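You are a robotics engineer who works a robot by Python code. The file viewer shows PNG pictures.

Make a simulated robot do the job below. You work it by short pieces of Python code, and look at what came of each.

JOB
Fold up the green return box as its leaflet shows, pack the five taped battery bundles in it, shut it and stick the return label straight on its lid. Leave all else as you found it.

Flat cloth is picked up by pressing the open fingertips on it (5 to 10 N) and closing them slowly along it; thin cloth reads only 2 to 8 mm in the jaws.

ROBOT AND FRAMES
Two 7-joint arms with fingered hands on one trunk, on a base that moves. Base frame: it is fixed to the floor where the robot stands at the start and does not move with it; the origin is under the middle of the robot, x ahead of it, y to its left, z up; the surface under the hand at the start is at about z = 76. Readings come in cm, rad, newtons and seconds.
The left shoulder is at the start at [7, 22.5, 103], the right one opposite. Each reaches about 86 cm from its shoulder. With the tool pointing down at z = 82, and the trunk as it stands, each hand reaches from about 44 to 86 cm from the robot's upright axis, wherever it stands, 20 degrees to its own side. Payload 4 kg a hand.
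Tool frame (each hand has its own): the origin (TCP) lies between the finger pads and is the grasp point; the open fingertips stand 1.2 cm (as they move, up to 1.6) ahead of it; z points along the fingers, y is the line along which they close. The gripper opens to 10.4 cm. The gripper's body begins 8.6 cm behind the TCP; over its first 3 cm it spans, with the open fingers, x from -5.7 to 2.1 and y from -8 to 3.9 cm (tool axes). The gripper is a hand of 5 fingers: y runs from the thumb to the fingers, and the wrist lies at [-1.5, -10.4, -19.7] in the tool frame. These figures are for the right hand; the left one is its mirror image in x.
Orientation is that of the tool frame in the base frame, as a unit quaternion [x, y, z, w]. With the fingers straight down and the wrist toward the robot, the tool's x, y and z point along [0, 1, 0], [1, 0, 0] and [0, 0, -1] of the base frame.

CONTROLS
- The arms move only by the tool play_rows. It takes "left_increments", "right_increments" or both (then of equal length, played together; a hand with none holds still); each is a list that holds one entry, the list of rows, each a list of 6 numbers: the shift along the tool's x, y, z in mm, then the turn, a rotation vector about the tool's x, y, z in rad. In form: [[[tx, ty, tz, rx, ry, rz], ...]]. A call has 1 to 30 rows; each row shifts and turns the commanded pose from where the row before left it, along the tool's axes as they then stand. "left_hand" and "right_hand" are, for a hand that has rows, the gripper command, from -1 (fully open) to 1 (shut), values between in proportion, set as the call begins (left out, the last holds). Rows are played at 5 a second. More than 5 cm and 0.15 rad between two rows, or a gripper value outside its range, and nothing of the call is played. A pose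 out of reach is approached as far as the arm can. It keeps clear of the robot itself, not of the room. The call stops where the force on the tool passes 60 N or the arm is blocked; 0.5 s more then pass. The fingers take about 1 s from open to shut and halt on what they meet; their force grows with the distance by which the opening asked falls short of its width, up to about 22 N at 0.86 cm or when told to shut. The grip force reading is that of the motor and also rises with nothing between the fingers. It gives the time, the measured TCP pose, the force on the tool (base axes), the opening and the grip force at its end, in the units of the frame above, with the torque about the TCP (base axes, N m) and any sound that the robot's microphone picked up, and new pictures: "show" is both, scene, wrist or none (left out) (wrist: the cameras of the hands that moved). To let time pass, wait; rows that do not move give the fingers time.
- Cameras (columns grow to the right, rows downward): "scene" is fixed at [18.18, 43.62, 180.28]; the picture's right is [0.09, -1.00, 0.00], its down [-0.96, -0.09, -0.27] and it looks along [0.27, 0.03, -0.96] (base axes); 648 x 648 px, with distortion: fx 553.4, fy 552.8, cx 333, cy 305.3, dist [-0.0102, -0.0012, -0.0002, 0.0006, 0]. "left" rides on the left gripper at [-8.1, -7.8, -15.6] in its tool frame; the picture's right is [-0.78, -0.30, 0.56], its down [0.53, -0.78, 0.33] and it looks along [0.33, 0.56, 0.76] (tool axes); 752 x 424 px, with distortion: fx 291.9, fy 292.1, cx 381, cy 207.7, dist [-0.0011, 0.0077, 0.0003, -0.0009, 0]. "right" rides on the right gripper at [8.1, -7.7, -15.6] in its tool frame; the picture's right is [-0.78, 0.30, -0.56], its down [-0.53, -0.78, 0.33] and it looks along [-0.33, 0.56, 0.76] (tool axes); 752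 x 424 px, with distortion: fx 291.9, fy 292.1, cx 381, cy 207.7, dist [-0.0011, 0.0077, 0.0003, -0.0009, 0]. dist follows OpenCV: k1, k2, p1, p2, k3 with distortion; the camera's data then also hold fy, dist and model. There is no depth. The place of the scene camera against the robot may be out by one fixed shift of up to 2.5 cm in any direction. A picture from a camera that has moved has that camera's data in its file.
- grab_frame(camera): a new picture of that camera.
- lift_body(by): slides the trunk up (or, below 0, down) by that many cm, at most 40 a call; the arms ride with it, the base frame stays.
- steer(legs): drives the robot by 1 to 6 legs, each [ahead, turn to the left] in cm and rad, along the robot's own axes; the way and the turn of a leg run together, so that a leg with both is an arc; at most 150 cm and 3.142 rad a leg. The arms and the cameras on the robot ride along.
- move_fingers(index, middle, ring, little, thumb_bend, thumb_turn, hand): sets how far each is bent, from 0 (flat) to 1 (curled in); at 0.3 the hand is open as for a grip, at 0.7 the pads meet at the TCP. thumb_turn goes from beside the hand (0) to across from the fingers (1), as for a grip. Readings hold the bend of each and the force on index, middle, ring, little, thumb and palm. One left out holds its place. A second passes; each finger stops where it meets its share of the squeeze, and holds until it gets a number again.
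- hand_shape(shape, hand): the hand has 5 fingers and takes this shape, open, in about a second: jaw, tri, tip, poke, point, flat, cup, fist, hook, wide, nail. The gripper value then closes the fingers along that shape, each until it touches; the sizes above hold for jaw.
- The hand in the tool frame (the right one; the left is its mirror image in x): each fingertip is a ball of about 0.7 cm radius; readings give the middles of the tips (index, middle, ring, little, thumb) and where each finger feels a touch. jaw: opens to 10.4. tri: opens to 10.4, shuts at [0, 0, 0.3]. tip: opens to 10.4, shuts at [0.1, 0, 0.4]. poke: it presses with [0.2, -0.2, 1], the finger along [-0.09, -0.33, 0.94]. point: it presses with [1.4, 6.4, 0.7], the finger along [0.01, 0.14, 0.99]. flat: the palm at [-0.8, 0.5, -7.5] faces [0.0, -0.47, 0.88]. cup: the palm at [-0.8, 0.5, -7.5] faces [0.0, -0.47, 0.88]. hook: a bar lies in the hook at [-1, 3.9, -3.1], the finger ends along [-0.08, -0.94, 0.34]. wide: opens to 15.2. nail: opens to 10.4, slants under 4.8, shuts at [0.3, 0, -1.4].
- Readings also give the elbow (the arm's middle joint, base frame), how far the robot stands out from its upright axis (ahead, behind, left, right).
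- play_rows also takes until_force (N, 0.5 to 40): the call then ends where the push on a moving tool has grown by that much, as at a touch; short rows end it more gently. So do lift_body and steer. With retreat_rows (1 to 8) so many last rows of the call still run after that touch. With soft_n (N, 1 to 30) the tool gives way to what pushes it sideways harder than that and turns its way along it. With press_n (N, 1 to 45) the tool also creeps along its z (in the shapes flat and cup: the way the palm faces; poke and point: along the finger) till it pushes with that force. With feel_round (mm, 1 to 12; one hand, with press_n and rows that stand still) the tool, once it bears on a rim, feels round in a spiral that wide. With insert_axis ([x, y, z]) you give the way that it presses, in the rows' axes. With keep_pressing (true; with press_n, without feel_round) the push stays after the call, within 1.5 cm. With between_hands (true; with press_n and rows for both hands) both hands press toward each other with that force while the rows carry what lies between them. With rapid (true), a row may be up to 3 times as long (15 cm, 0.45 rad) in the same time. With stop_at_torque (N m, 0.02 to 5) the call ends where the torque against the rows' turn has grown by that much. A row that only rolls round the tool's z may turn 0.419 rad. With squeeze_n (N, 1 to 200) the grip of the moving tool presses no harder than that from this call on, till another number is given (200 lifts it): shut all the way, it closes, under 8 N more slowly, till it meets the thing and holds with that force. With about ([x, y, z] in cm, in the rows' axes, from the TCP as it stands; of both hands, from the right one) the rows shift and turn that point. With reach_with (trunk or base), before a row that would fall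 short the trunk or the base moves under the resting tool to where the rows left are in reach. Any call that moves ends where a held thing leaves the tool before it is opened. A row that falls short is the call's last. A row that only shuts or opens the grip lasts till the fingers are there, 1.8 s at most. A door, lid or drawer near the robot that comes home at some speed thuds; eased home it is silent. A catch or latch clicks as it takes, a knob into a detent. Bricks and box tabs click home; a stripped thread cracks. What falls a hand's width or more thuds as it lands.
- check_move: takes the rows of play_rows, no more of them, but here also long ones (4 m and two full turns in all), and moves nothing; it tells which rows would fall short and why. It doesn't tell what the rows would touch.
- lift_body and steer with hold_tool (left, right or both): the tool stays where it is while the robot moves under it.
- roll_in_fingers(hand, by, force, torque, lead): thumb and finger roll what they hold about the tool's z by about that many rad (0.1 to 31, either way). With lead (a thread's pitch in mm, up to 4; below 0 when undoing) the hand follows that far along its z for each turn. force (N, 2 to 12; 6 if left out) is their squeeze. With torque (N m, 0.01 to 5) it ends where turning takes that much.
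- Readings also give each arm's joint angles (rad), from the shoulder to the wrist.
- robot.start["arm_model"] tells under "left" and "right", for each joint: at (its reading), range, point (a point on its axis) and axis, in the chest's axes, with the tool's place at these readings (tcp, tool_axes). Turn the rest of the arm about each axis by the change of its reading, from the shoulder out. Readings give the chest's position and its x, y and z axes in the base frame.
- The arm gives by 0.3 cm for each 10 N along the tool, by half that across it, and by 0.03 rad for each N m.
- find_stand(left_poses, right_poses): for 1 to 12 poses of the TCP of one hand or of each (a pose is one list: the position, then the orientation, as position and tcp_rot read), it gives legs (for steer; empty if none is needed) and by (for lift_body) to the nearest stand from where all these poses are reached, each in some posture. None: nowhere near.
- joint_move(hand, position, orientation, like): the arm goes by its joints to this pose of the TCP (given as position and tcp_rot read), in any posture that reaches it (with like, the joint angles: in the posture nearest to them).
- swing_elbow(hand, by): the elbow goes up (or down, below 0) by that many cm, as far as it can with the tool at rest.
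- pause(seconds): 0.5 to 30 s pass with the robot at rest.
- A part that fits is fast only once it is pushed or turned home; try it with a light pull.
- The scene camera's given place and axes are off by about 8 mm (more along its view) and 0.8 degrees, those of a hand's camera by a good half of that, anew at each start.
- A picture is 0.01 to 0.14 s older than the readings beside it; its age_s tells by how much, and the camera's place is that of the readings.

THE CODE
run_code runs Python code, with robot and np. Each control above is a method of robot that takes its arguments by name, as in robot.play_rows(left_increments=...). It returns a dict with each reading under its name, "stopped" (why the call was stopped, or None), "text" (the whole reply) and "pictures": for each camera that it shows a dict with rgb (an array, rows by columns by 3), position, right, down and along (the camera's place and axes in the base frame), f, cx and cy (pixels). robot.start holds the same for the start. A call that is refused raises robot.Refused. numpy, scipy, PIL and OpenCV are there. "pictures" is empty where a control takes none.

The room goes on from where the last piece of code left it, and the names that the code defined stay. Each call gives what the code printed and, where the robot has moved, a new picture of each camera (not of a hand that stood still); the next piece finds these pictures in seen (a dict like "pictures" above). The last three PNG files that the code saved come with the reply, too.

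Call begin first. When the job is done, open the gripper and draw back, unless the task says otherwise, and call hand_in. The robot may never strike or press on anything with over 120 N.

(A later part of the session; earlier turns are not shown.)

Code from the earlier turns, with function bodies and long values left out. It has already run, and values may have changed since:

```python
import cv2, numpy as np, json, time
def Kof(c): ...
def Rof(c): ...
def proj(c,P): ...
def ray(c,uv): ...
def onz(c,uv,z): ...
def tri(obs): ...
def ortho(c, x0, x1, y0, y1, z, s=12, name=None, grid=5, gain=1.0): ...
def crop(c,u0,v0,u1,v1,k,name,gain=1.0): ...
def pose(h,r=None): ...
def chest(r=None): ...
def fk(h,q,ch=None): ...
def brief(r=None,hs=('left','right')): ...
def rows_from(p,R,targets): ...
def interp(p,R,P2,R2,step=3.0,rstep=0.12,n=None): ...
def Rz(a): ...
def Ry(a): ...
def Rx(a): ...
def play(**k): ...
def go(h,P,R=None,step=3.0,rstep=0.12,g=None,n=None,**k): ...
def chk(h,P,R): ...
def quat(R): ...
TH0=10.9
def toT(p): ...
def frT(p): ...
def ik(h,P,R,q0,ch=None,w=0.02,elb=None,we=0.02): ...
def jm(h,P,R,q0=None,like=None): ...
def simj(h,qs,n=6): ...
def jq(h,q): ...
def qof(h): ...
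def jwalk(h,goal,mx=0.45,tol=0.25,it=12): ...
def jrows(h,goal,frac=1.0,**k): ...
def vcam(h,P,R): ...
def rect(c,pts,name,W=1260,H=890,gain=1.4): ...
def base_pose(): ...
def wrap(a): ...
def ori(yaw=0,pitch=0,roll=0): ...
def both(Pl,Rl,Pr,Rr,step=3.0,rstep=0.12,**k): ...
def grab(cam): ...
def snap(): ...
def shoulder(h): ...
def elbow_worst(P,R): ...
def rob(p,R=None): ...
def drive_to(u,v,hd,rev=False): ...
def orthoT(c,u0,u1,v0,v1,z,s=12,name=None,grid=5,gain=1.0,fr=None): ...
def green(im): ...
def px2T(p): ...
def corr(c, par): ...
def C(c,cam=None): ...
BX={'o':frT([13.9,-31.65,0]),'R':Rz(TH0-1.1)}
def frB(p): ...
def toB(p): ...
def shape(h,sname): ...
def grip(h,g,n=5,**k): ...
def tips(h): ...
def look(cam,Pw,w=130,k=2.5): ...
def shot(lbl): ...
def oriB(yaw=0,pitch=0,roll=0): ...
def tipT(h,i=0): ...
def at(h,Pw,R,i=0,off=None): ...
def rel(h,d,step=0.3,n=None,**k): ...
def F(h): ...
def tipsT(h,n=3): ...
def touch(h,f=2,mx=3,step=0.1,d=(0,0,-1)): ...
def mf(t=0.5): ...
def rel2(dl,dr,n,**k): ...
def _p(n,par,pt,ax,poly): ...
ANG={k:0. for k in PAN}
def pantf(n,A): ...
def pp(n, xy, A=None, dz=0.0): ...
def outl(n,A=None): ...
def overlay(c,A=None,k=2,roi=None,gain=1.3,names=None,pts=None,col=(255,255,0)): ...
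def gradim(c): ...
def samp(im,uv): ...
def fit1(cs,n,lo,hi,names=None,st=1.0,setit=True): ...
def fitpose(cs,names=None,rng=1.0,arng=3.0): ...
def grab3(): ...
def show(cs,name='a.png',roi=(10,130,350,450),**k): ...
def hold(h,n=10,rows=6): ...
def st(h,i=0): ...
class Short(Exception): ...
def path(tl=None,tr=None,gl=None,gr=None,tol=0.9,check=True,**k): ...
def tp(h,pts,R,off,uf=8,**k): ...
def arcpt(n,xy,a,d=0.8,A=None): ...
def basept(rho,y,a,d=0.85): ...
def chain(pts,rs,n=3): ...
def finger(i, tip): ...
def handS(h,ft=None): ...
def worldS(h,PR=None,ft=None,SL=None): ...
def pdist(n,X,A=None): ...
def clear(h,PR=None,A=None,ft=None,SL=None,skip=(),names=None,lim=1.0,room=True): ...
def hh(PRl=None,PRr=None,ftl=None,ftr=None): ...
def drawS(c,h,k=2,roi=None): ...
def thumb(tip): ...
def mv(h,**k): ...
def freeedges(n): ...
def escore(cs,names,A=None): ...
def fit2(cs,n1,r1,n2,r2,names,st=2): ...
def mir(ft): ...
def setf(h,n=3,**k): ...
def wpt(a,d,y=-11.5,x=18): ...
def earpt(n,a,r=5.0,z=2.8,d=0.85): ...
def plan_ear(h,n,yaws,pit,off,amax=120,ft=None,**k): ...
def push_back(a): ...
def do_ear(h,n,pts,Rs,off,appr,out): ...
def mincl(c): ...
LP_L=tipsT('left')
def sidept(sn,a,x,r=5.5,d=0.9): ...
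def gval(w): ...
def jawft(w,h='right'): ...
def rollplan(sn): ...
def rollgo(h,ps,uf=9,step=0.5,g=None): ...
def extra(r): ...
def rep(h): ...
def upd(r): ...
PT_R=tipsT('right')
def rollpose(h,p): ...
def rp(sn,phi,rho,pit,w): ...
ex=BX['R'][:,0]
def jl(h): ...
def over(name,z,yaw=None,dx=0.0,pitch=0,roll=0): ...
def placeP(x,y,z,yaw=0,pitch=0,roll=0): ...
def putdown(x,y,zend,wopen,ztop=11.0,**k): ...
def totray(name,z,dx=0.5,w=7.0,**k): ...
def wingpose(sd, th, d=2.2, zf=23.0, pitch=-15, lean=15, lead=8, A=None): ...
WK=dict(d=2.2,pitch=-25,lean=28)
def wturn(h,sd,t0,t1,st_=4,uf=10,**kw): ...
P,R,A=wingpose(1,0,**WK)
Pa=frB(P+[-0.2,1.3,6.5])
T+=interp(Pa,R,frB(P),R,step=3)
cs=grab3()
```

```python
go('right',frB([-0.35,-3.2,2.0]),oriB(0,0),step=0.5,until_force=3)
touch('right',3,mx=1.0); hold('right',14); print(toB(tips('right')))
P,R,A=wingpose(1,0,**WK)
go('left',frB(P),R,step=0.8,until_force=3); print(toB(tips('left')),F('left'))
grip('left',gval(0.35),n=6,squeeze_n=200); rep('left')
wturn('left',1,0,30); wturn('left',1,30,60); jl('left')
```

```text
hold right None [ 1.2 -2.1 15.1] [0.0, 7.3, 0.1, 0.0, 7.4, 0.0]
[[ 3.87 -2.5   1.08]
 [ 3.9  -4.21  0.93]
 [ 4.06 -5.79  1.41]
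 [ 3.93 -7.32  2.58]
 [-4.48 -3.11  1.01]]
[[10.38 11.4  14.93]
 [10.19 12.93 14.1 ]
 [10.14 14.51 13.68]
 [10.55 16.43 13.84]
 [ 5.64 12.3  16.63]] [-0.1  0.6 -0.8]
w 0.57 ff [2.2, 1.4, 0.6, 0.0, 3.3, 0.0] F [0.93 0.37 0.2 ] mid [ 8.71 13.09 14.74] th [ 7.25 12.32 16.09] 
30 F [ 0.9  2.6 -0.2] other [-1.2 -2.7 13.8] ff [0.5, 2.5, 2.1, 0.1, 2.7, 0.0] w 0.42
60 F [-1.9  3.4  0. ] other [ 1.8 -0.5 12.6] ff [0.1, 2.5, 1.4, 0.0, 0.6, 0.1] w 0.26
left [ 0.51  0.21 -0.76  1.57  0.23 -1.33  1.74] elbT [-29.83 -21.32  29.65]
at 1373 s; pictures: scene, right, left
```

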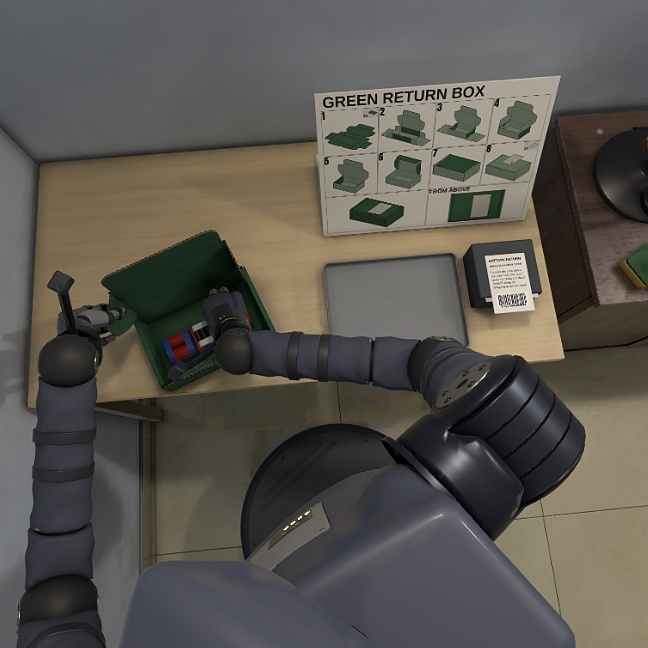

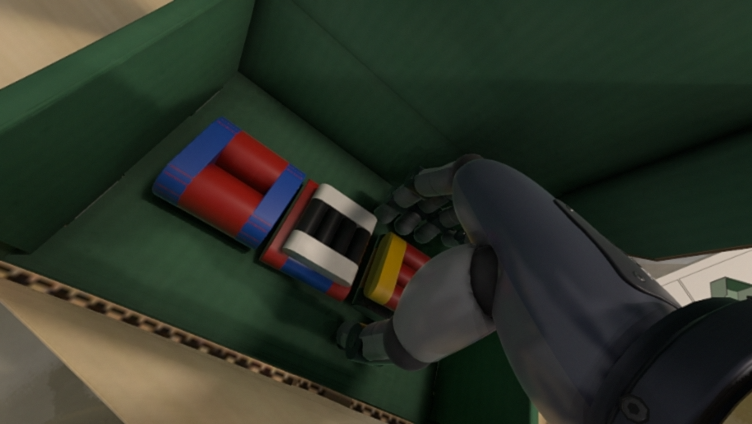

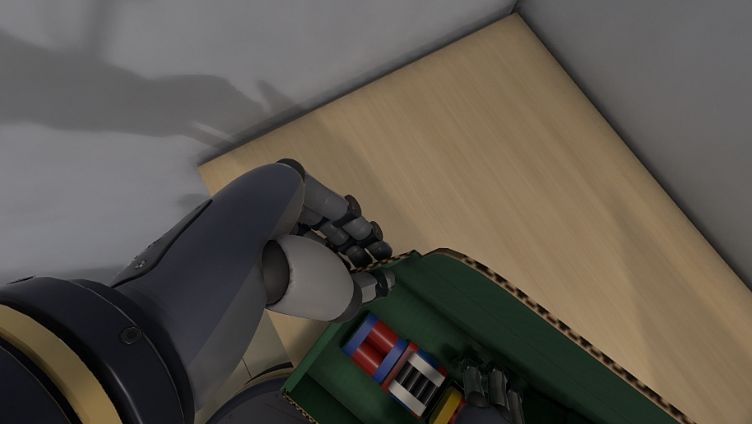

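```python
wturn('left',1,60,92); wturn('left',1,92,120); jl('left')
ANG['wingL']=122
cs=grab3(); show(cs)
orthoT(C(cs[1]),-2,12,2,16,18.8,s=50,name='b.png',grid=1,gain=1.5,fr=frB);
```

```text
92 F [-2.5  3.7  1. ] other [ 1.  -1.  13.5] ff [1.6, 2.9, 0.3, 0.0, 0.6, 0.0] w 0.26
120 F [-3.8  2.4  3.3] other [ 1.6 -0.6 13. ] ff [2.5, 3.0, 1.0, 0.1, 2.2, 0.0] w 0.22
left [ 0.57 -0.13 -0.85  1.29 -0.2  -1.8   2.78] elbT [-21.53 -29.63  30.72]
at 1377 s; pictures: scene, left, a.png, b.png
```

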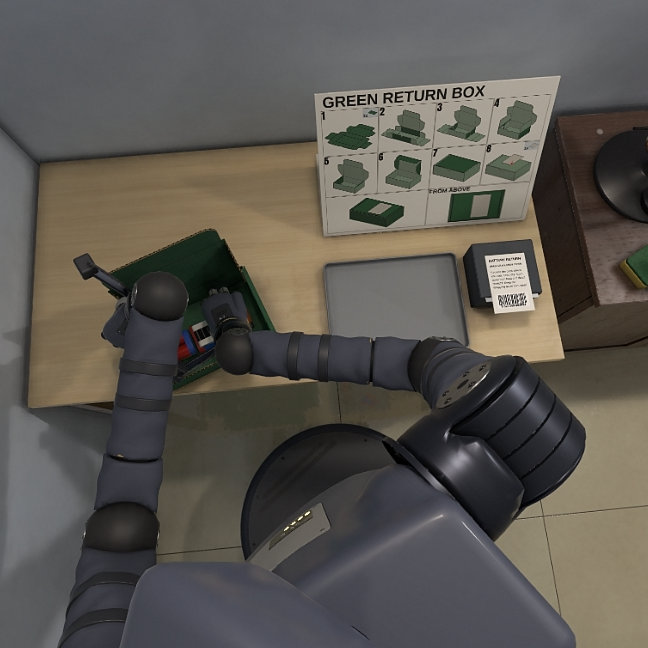

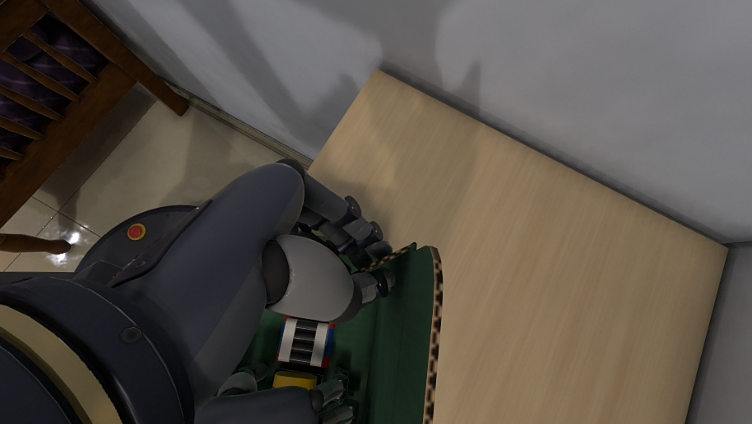

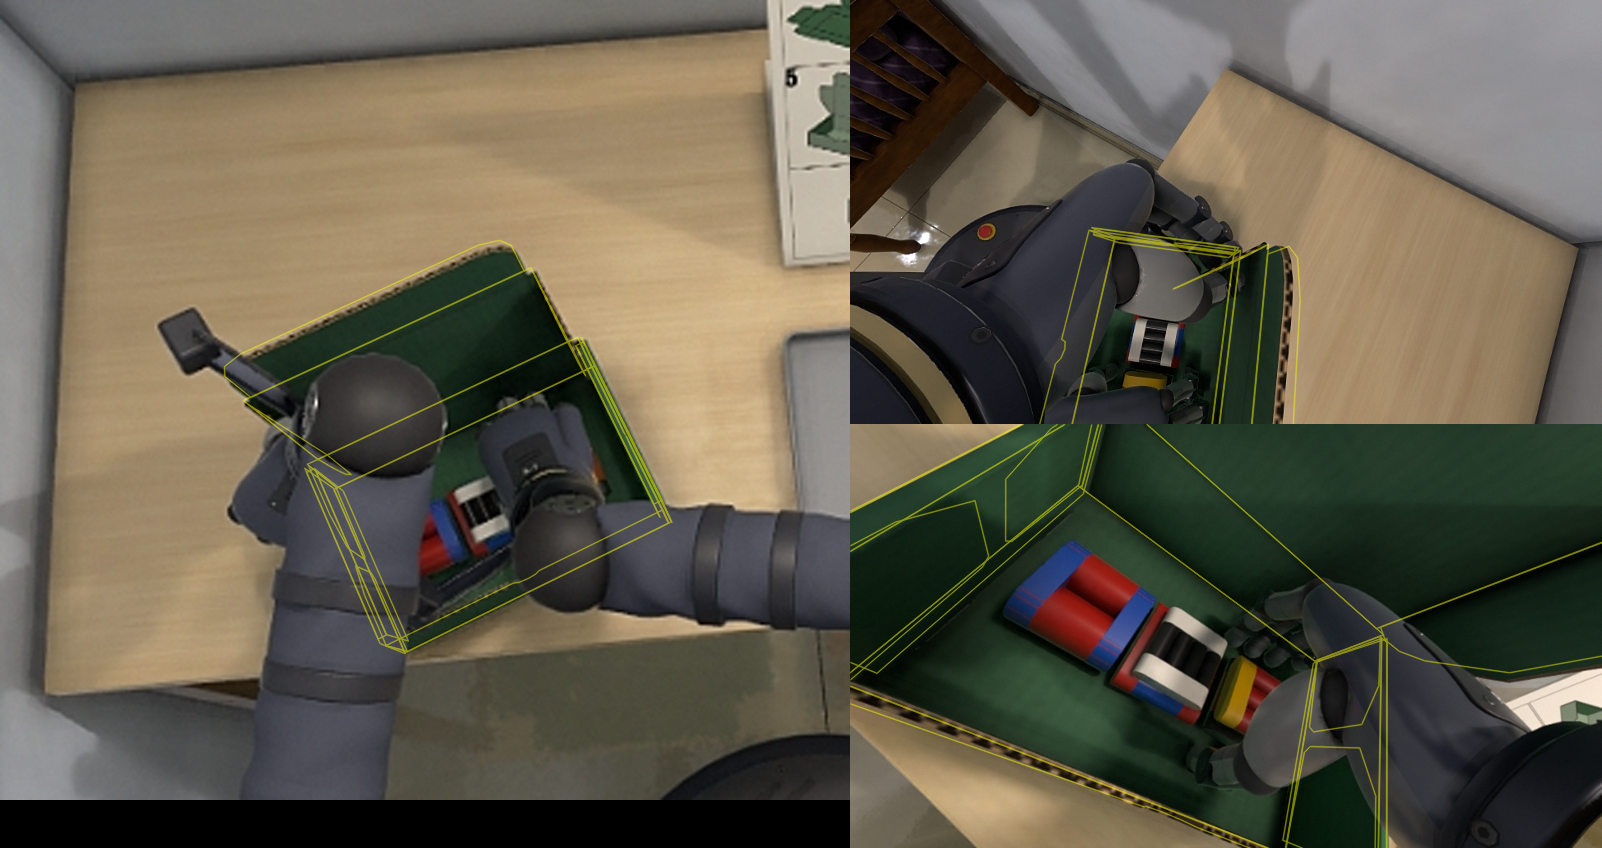

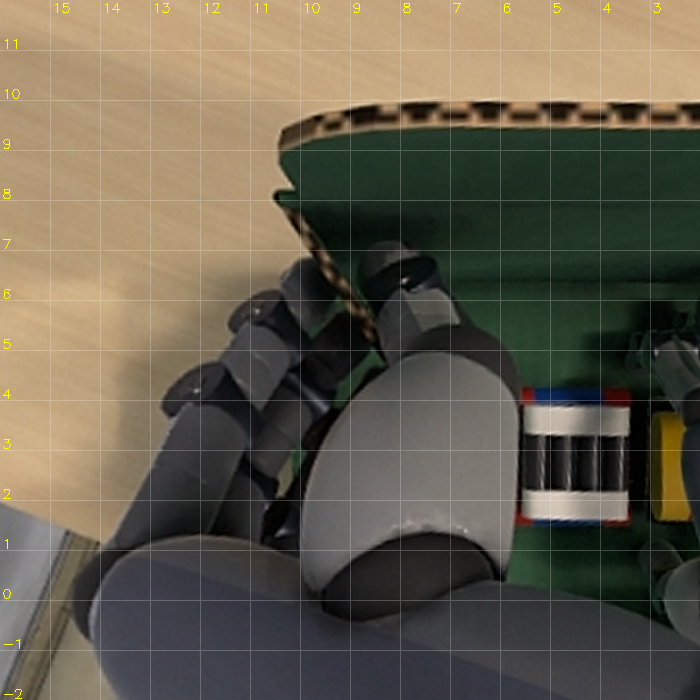

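```python
wturn('left',1,120,123,st_=1.5); grip('left',gval(0.35),n=3)
wturn('left',1,123,93)
grip('left',gval(3.2),n=5)
rel('left',-ex*1.0+np.array([0,0,5.5]),step=1,until_force=4)
ANG['wingL']=90
cs=grab3(); show(cs); jl('left')
orthoT(C(cs[1]),-2,12,2,16,18.8,s=50,name='b.png',grid=1,gain=1.5,fr=frB);
```

```text
123 F [-4.1  4.6  3.2] other [ 1.9 -0.8 12.7] ff [1.4, 3.7, 1.2, 0.1, 4.4, 0.0] w 0.27
93 F [-1.2  1.5  0.6] other [ 0.7 -1.2 15.5] ff [1.5, 2.5, 0.4, 0.1, 2.0, 0.0] w 0.25
left [ 0.7   0.17 -1.04  1.66  0.17 -1.76  2.54] elbT [-24.56 -19.9   32.91]
at 1385 s; pictures: scene, left, a.png, b.png
```

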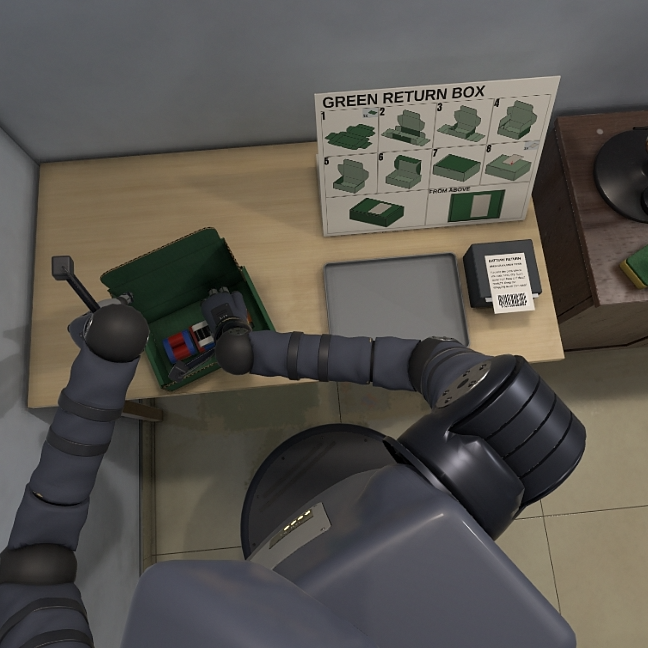

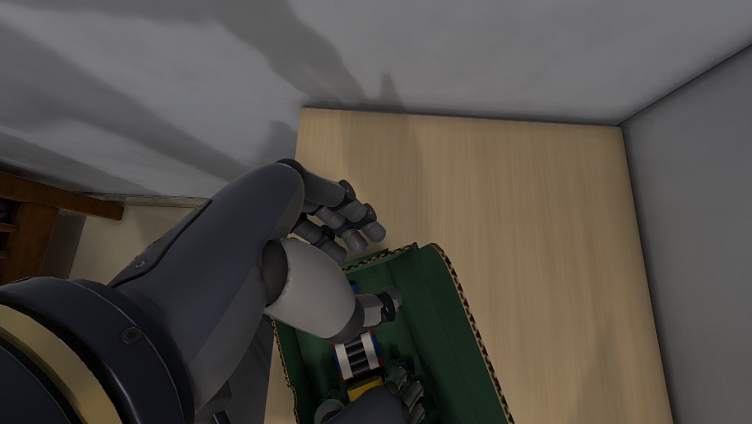

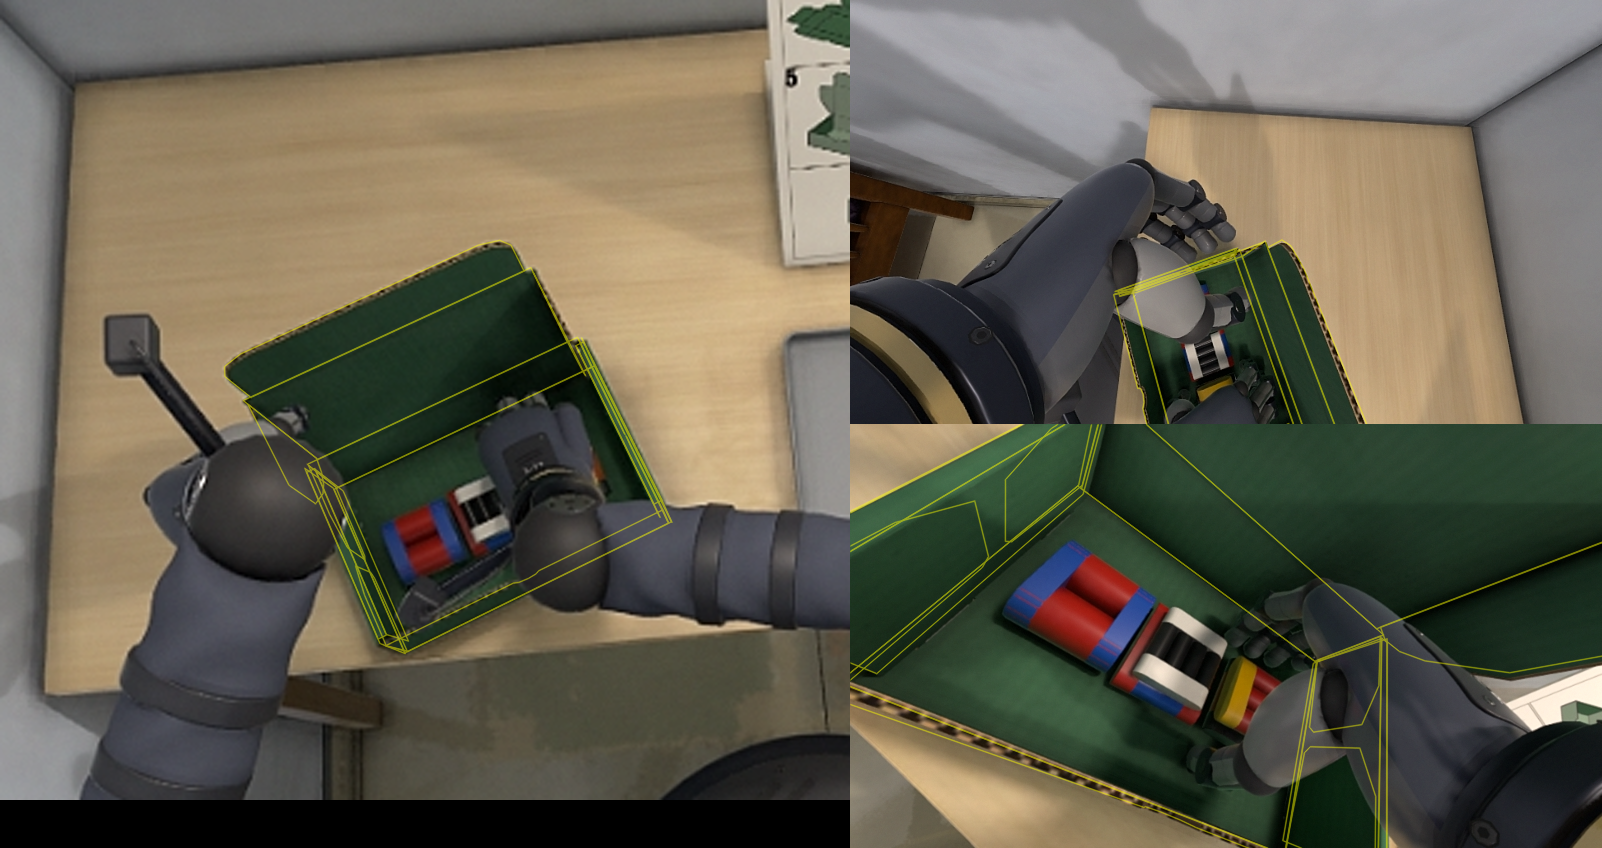

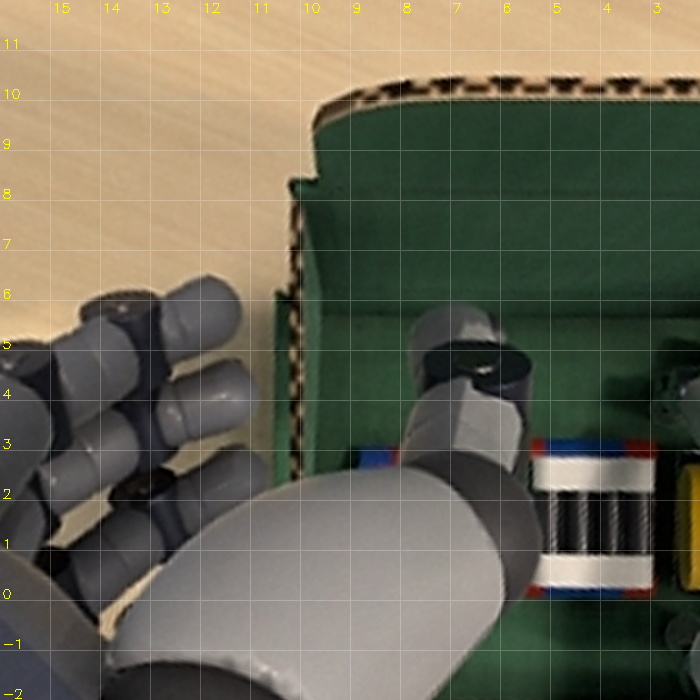

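```python
p=toB(pose('left')[0])
go('left',frB(p+[-4,3,3]),pose('left')[1],step=1.5)
go('left',frB([-12,12,20]),oriB(20,0)); go('left',frB([-15,12,19]),oriB(-15,15)); jl('left')
rel('right',[0,0,3],step=0.6)
go('right',frB([-0.8,-3.2,11]),oriB(0,0),step=1.5)
go('right',frB([-7,-8,16]),oriB(10,0),step=2)
go('right',frB([-6,-17,27]),oriB(45,0)); jl('right')
shape('left','point'); mv('left',index=0); shape('right','point')
FTL=tipsT('left').copy(); FTR=tipsT('right').copy(); print(FTL,FTR,LP_L,PT_R)
cs=grab3(); show(cs)
```

```text
elbow swung to [-31.53 -21.3   29.14]
elbow swung to [-39.22 -24.87  26.19]
left [ 0.08  0.75 -0.92  2.33 -0.04 -0.99  0.72] elbT [-49.56 -16.6   32.37]
right [ 0.08  1.21 -0.4   2.43  0.83 -1.06  0.47] elbT [  6.5  -95.22  45.49]
[[-1.22  9.65 -2.3 ]
 [ 0.96 -0.76 -5.68]
 [ 2.45 -1.02 -6.33]
 [ 3.71 -1.03 -6.55]
 [-1.8   3.18 -2.64]] [[ 1.3   6.31  0.02]
 [-0.87 -0.7  -5.78]
 [-2.58 -0.99 -6.3 ]
 [-3.69 -0.97 -6.67]
 [ 1.84  3.12 -2.76]] [[-1.21  9.65 -2.45]
 [ 1.05 -0.69 -5.82]
 [ 2.48 -0.93 -6.15]
 [ 3.65 -0.99 -6.7 ]
 [-1.78  3.1  -2.74]] [[ 1.27  6.33  0.01]
 [-0.9  -0.72 -5.7 ]
 [-2.55 -1.   -6.3 ]
 [-3.69 -0.98 -6.68]
 [ 1.81  3.04 -2.71]]
at 1408 s; pictures: scene, right, left, a.png
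```

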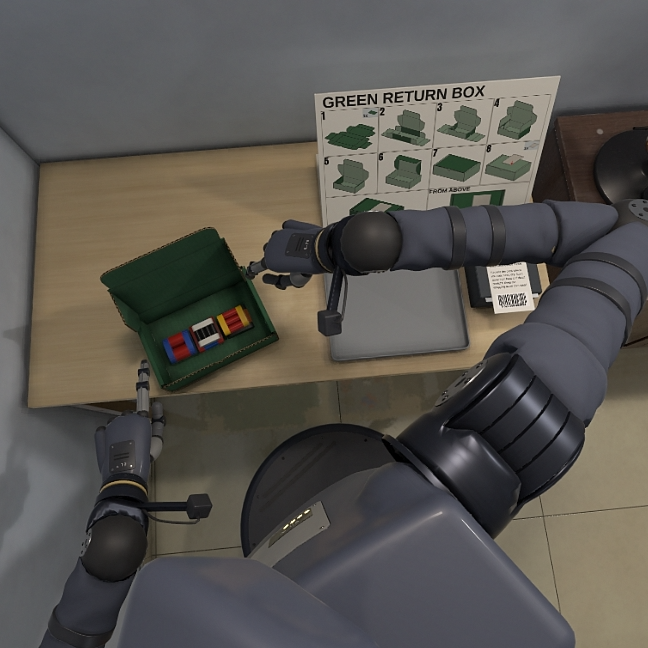

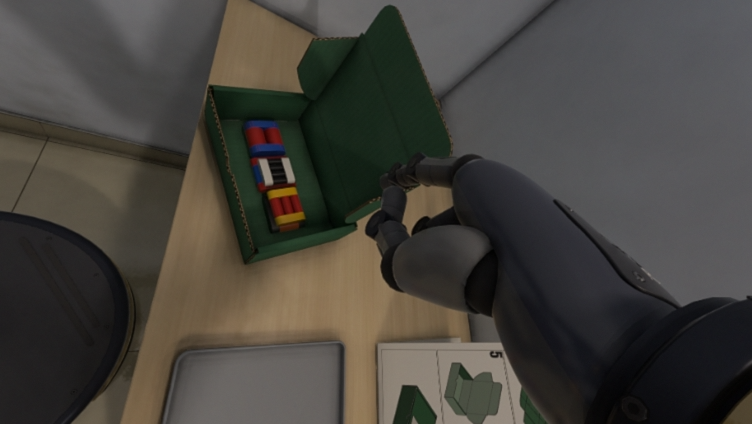

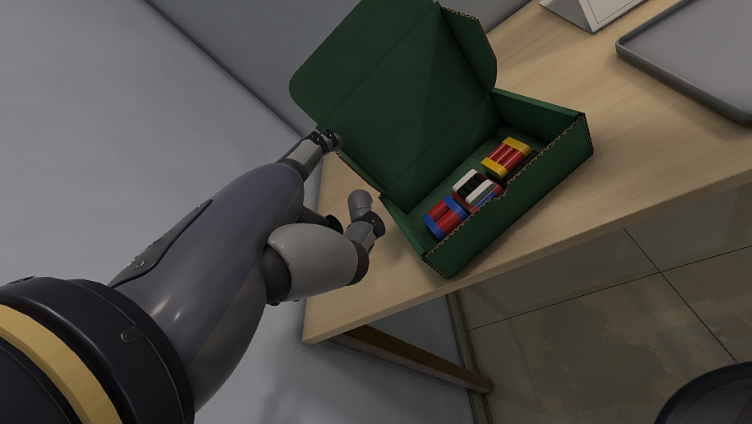

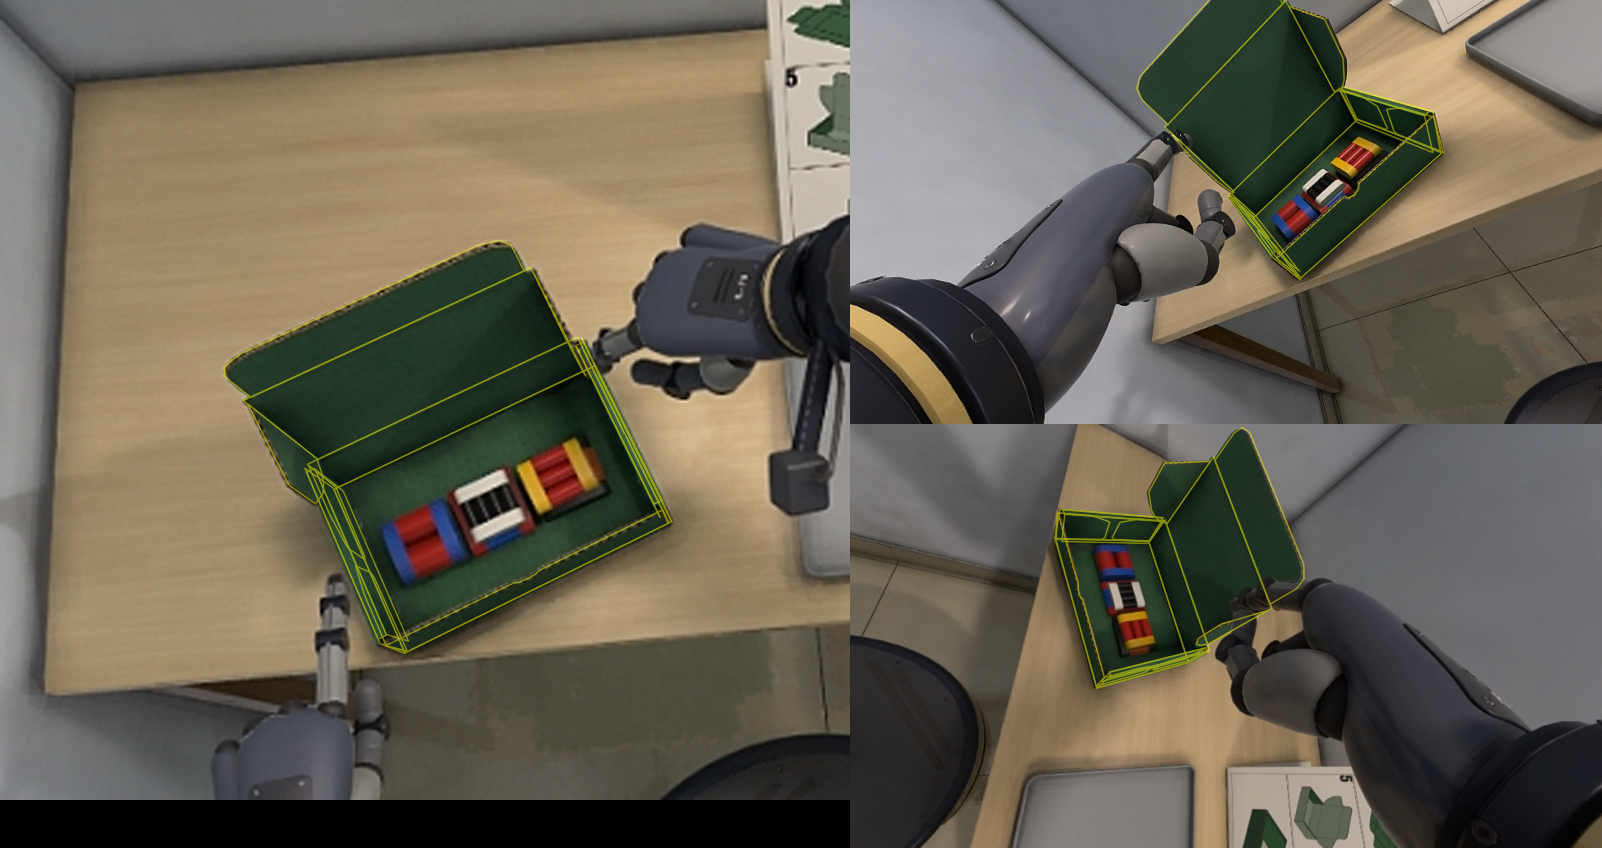

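```python
upd(robot.swing_elbow(hand='right',by=-14)); jl('right')
RLs=oriB(-18,36); 
def tuckposes(th,L=4.8,yr=-0.8,yl=0.8,lid=None):
    A=dict(ANG); A['tuck']=th
    if lid is not None: A['lid']=lid
    h=np.interp(th,[0,60,112],[12.6,12.6,11.0])
    pl=np.array(pp('lid',[13.7+h,yl],A,dz=0.83)).reshape(3)
    pr=np.array(pp('tuck',[27.6+np.interp(th,[0,90],[L,4.5]),yr],A,dz=-0.83)).reshape(3)
    RR=oriB(35,np.interp(th,[0,60,112],[0,0,-15]))
    return at('left',frB(pl),RLs,off=FTL[0]),at('right',frB(pr),RR,off=FTR[0]),A,pl,pr
for th in (0,20,45,70,90,100,112):
    L_,R_,A,pl,pr=tuckposes(th)
    print(th,pl,pr,'L',clear('left',L_,A,ft=FTL,lim=1.2),'R',clear('right',R_,A,ft=FTR,lim=1.2),hh(L_,R_,FTL,FTR))
```

```text
right [-0.1   0.64  0.02  2.43  0.78 -1.5   0.03] elbT [ -2.55 -88.76  31.02]
0 [ 7.15  0.8  19.26] [ 9.02 -0.8  25.3 ] L {'lid': (-0.0, 'indextip'), 'tuck': (0.7, 'indextip'), 'wingL': (0.9, 'little')} R {'tuck': (-0.2, 'index')} (5.1, 'indextip', 'indextip')
20 [ 7.15  0.8  19.26] [ 7.35 -0.8  25.29] L {'lid': (-0.0, 'indextip'), 'tuck': (0.7, 'indextip'), 'wingL': (0.9, 'little')} R {'tuck': (-0.0, 'indextip')} (4.8, 'indextip', 'indextip')
45 [ 7.15  0.8  19.26] [ 5.46 -0.8  24.5 ] L {'lid': (-0.0, 'indextip'), 'tuck': (0.7, 'indextip'), 'wingL': (0.9, 'little')} R {'tuck': (-0.0, 'indextip')} (3.9, 'index', 'indextip')
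70 [ 7.14  0.8  18.95] [ 4.1  -0.8  23.01] L {'lid': (-0.0, 'indextip'), 'tuck': (0.9, 'indextip'), 'wingL': (0.9, 'little')} R {'tuck': (-0.0, 'indextip')} (3.0, 'index', 'indextip')
90 [ 7.12  0.8  18.34] [ 3.56 -0.8  21.52] L {'lid': (-0.0, 'indextip'), 'tuck': (0.8, 'index'), 'wingL': (0.9, 'little')} R {'tuck': (-0.0, 'indextip')} (2.3, 'index', 'indextip')
100 [ 7.11  0.8  18.03] [ 3.45 -0.8  20.73] L {'lid': (-0.0, 'indextip'), 'tuck': (0.1, 'index'), 'wingL': (0.9, 'little')} R {'tuck': (-0.0, 'indextip')} (2.0, 'index', 'indextip')
112 [ 7.09  0.8  17.66] [ 3.51 -0.8  19.77] L {'lid': (-0.0, 'indextip'), 'tuck': (-0.5, 'index'), 'wingL': (0.9, 'little')} R {'tuck': (-0.0, 'indextip')} (1.7, 'index', 'indextip')
at 1409 s; pictures: scene
```

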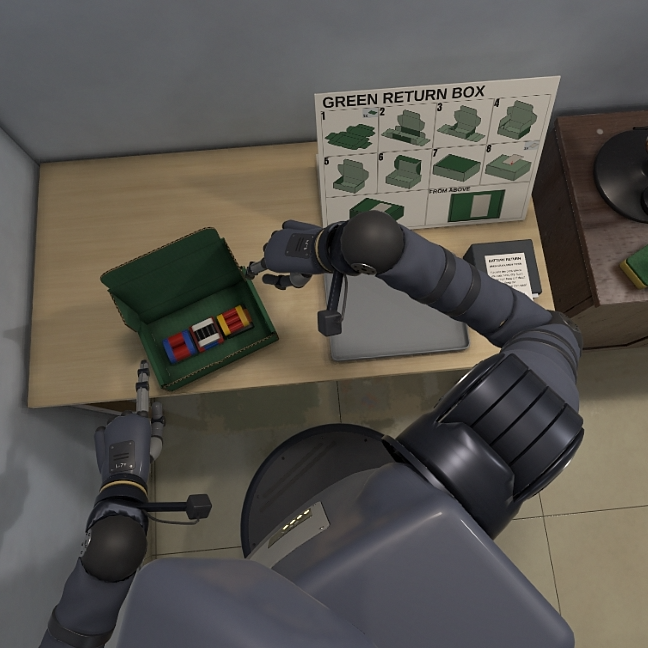

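```python
RLs=oriB(-10,38)
def tuckposes(th,L=4.8,lid=None,gap=0.0):
    A=dict(ANG); A['tuck']=th
    if lid is not None: A['lid']=lid
    h=np.interp(th,[0,60,112],[12.6,12.6,10.1]); yr=np.interp(th,[0,55,100],[0,0,-2.0]); yl=0.3
    pl=np.array(pp('lid',[13.7+h,yl],A,dz=0.83+gap)).reshape(3)
    pr=np.array(pp('tuck',[27.6+np.interp(th,[0,90],[L,4.5]),yr],A,dz=-0.83-gap)).reshape(3)
    RR=oriB(35,np.interp(th,[0,60,112],[0,0,-15]))
    return at('left',frB(pl),RLs,off=FTL[0]),at('right',frB(pr),RR,off=FTR[0]),A,pl,pr
for th in (0,90,100,112):
    L_,R_,A,pl,pr=tuckposes(th)
    print(th,pl,pr,'L',clear('left',L_,A,ft=FTL,lim=1.2),'R',clear('right',R_,A,ft=FTR,lim=1.2),hh(L_,R_,FTL,FTR))
L_,R_,A,pl,pr=tuckposes(0,gap=1.0)
tp('right',[[3,-8,30],[pr[0]+0.3,0,29.5],pr],R_[1],FTR[0],uf=None,step=2.5); jl('right')
tp('left',[[-4,2,19],pl],L_[1],FTL[0],uf=None,step=2.5); jl('left')
cs=grab3(); show(cs); print(toB(tips('left'))[0],toB(tips('right'))[0])
```

```text
0 [ 7.15  0.3  19.26] [ 9.02  0.   25.3 ] L {'lid': (-0.0, 'indextip'), 'tuck': (0.7, 'indextip')} R {'tuck': (-0.2, 'index')} (4.9, 'indextip', 'indextip')
90 [ 7.1   0.3  17.82] [ 3.56 -1.56 21.52] L {'lid': (-0.0, 'indextip')} R {'tuck': (-0.0, 'indextip')} (2.7, 'index', 'indextip')
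100 [ 7.08  0.3  17.34] [ 3.45 -2.   20.73] L {'lid': (-0.0, 'indextip'), 'tuck': (1.1, 'index')} R {'tuck': (-0.0, 'indextip')} (2.7, 'index', 'indextip')
112 [ 7.06  0.3  16.76] [ 3.51 -2.   19.77] L {'lid': (-0.0, 'indextip'), 'tuck': (0.4, 'index')} R {'tuck': (-0.0, 'indextip')} (2.5, 'index', 'indextip')
right [ 0.39  0.38 -0.41  1.98  0.43 -1.52  0.23] elbT [  4.   -73.74  29.37]
elbow swung to [-51.76 -32.95  26.73]
left [-0.13 -0.07 -0.51  1.58 -0.48 -0.2   0.37] elbT [-40.32 -39.67  24.89]
[ 6.09  0.34 19.74] [10.05 -0.07 25.09]
at 1416 s; pictures: scene, right, left, a.png
```

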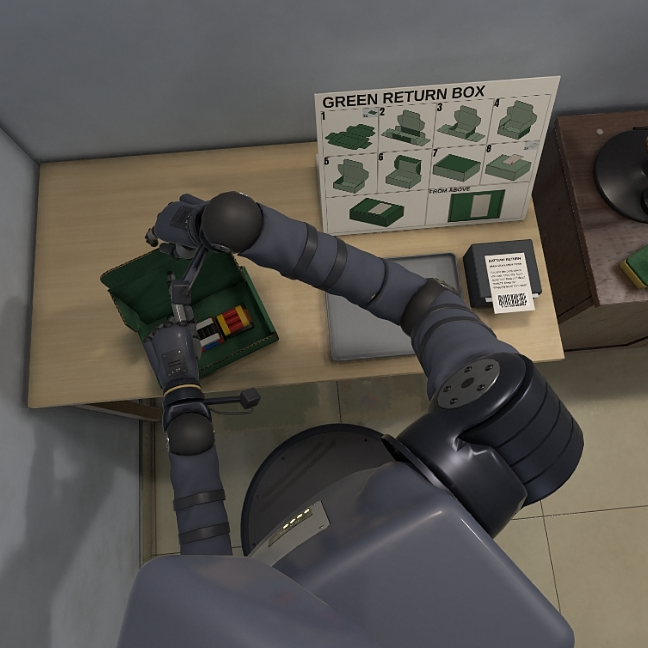

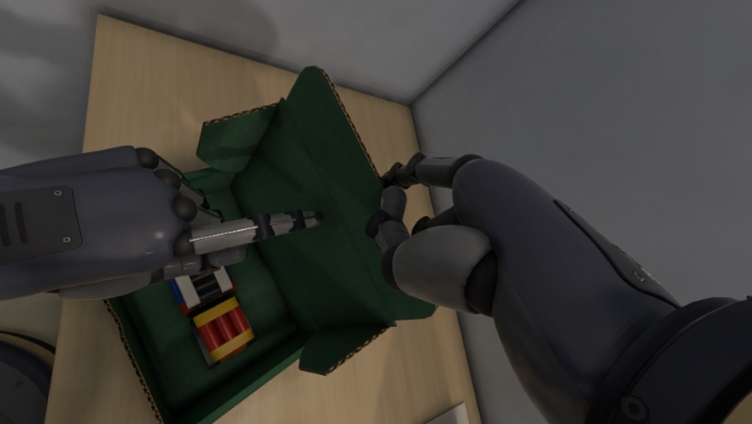

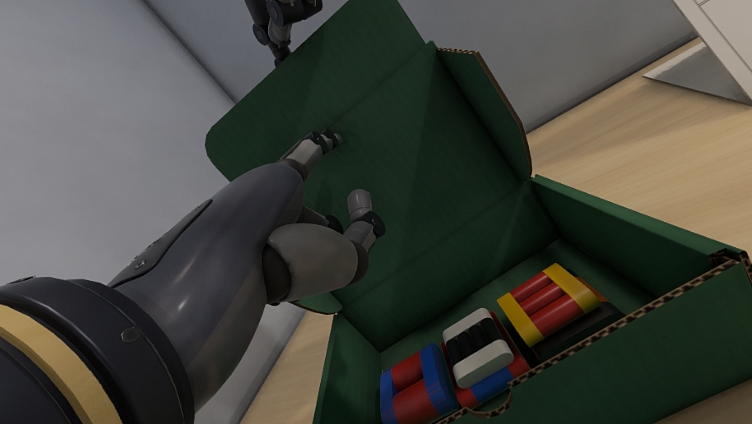

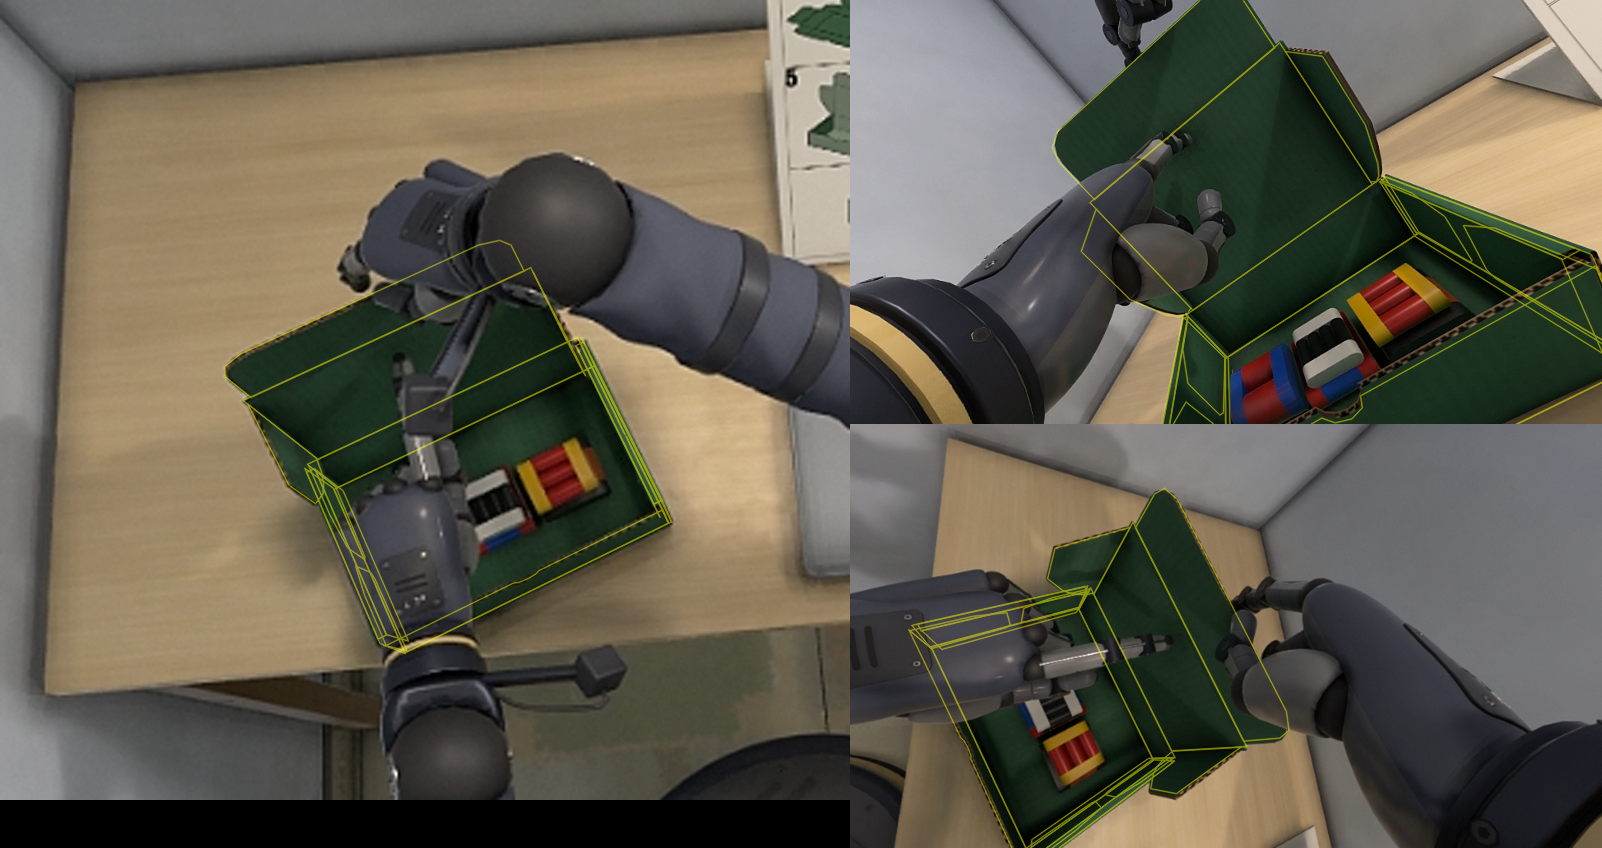

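```python
print(tipsT('left')[0],FTL[0],tipsT('right')[0],FTR[0])
FTL=tipsT('left').copy(); FTR=tipsT('right').copy()
def tuckgo(t0,t1,st_=3,**k):
    TL=[];TRr=[]
    for th in np.linspace(t0,t1,int(abs(t1-t0)/st_)+1):
        L_,R_,A,pl,pr=tuckposes(th,**k); TL.append(L_); TRr.append(R_)
    r=path(TL,TRr,until_force=14)
    print(t1,'FL',F('left'),'FR',F('right'),toB(tips('left'))[0],toB(tips('right'))[0]); return r
L_,R_,A,pl,pr=tuckposes(0)
both(*L_,*R_,step=0.3,until_force=8)
tuckgo(0,21); tuckgo(21,45)
ANG['tuck']=45
cs=grab3(); show(cs)
```

```text
[-1.19  9.61 -2.57] [-1.22  9.65 -2.3 ] [1.3  6.31 0.02] [1.3  6.31 0.02]
21 FL [-3.6 -2.5 -1.4] FR [4.4 0.9 0.2] [ 7.02  0.12 19.58] [ 7.27 -0.24 25.4 ]
45 FL [-6.5 -4.  -2.8] FR [5.1 4.3 1. ] [ 7.04  0.6  19.32] [ 5.71  0.3  24.73]
at 1428 s; pictures: scene, right, left, a.png
```

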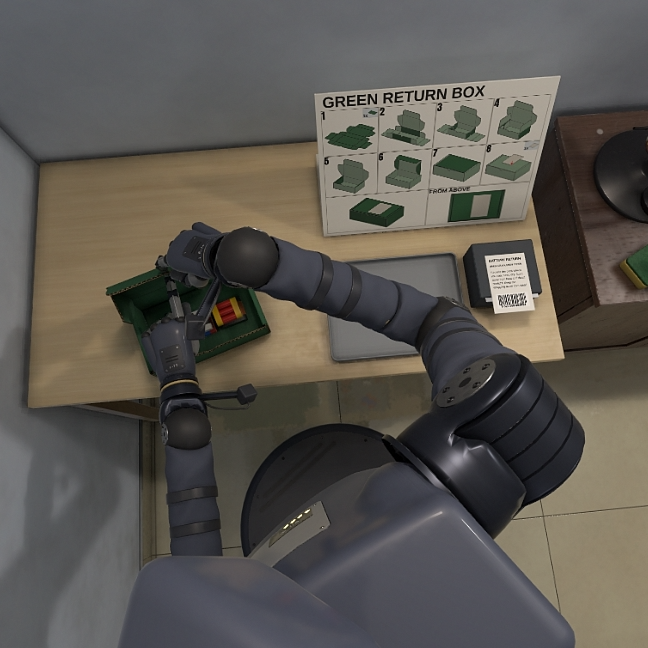

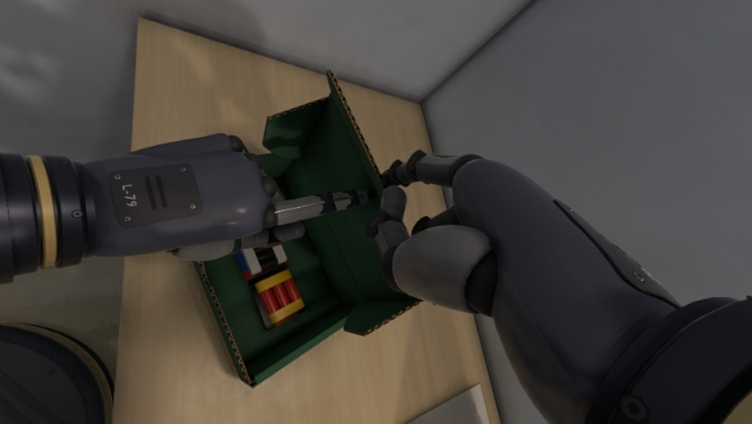

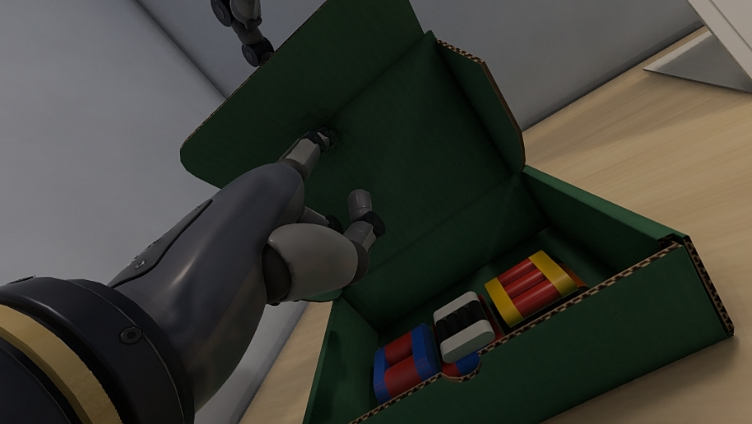

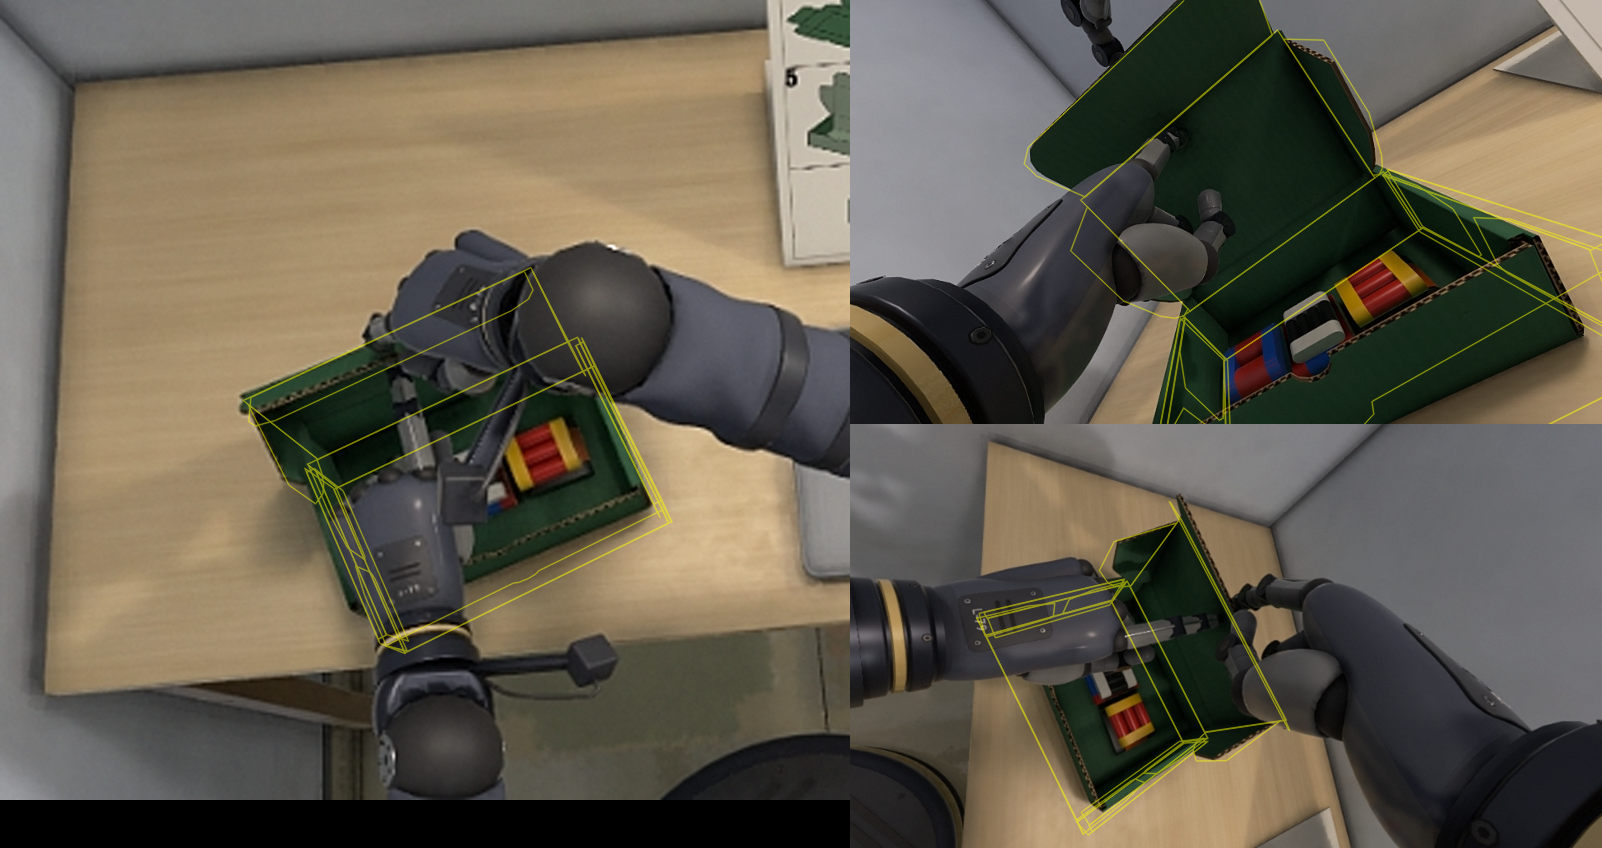

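```python
BX0={k:v.copy() for k,v in BX.items()}
BX['o']=BX['o']+ex*2.5
print(fitpose(cs,names=['front','sideR','sideL'],rng=1.5,arng=5))
print(toT(BX['o']), np.degrees(np.arctan2(BX['R'][1,0],BX['R'][0,0]))-TH0)
try: print(fit2(cs,'lid',(0,30),'tuck',(10,60),['tuck','wingL','wingR']))
except Exception as e: print(e)
show(cs); print(ANG)
```

```text
pose shift [ 0.44  0.41 -4.57] score 0.167 T [ 13.88 -35.22   0.  ] yaw 16.0
None
[ 13.88 -35.22   0.  ] 16.0481151434957
fit2 lid 14.0 tuck 26.0 0.174
None
{'base': 0.0, 'front': 87.0, 'back': 87.0, 'lid': 14.0, 'tuck': 26.0, 'feL': 90, 'beL': 90, 'sideL': 90, 'spL': 90, 'inL': 90, 'wingL': 90, 'feR': 90, 'beR': 90, 'sideR': 90, 'spR': 90, 'inR': 90, 'wingR': 89}
at 1428 s; pictures: a.png
```

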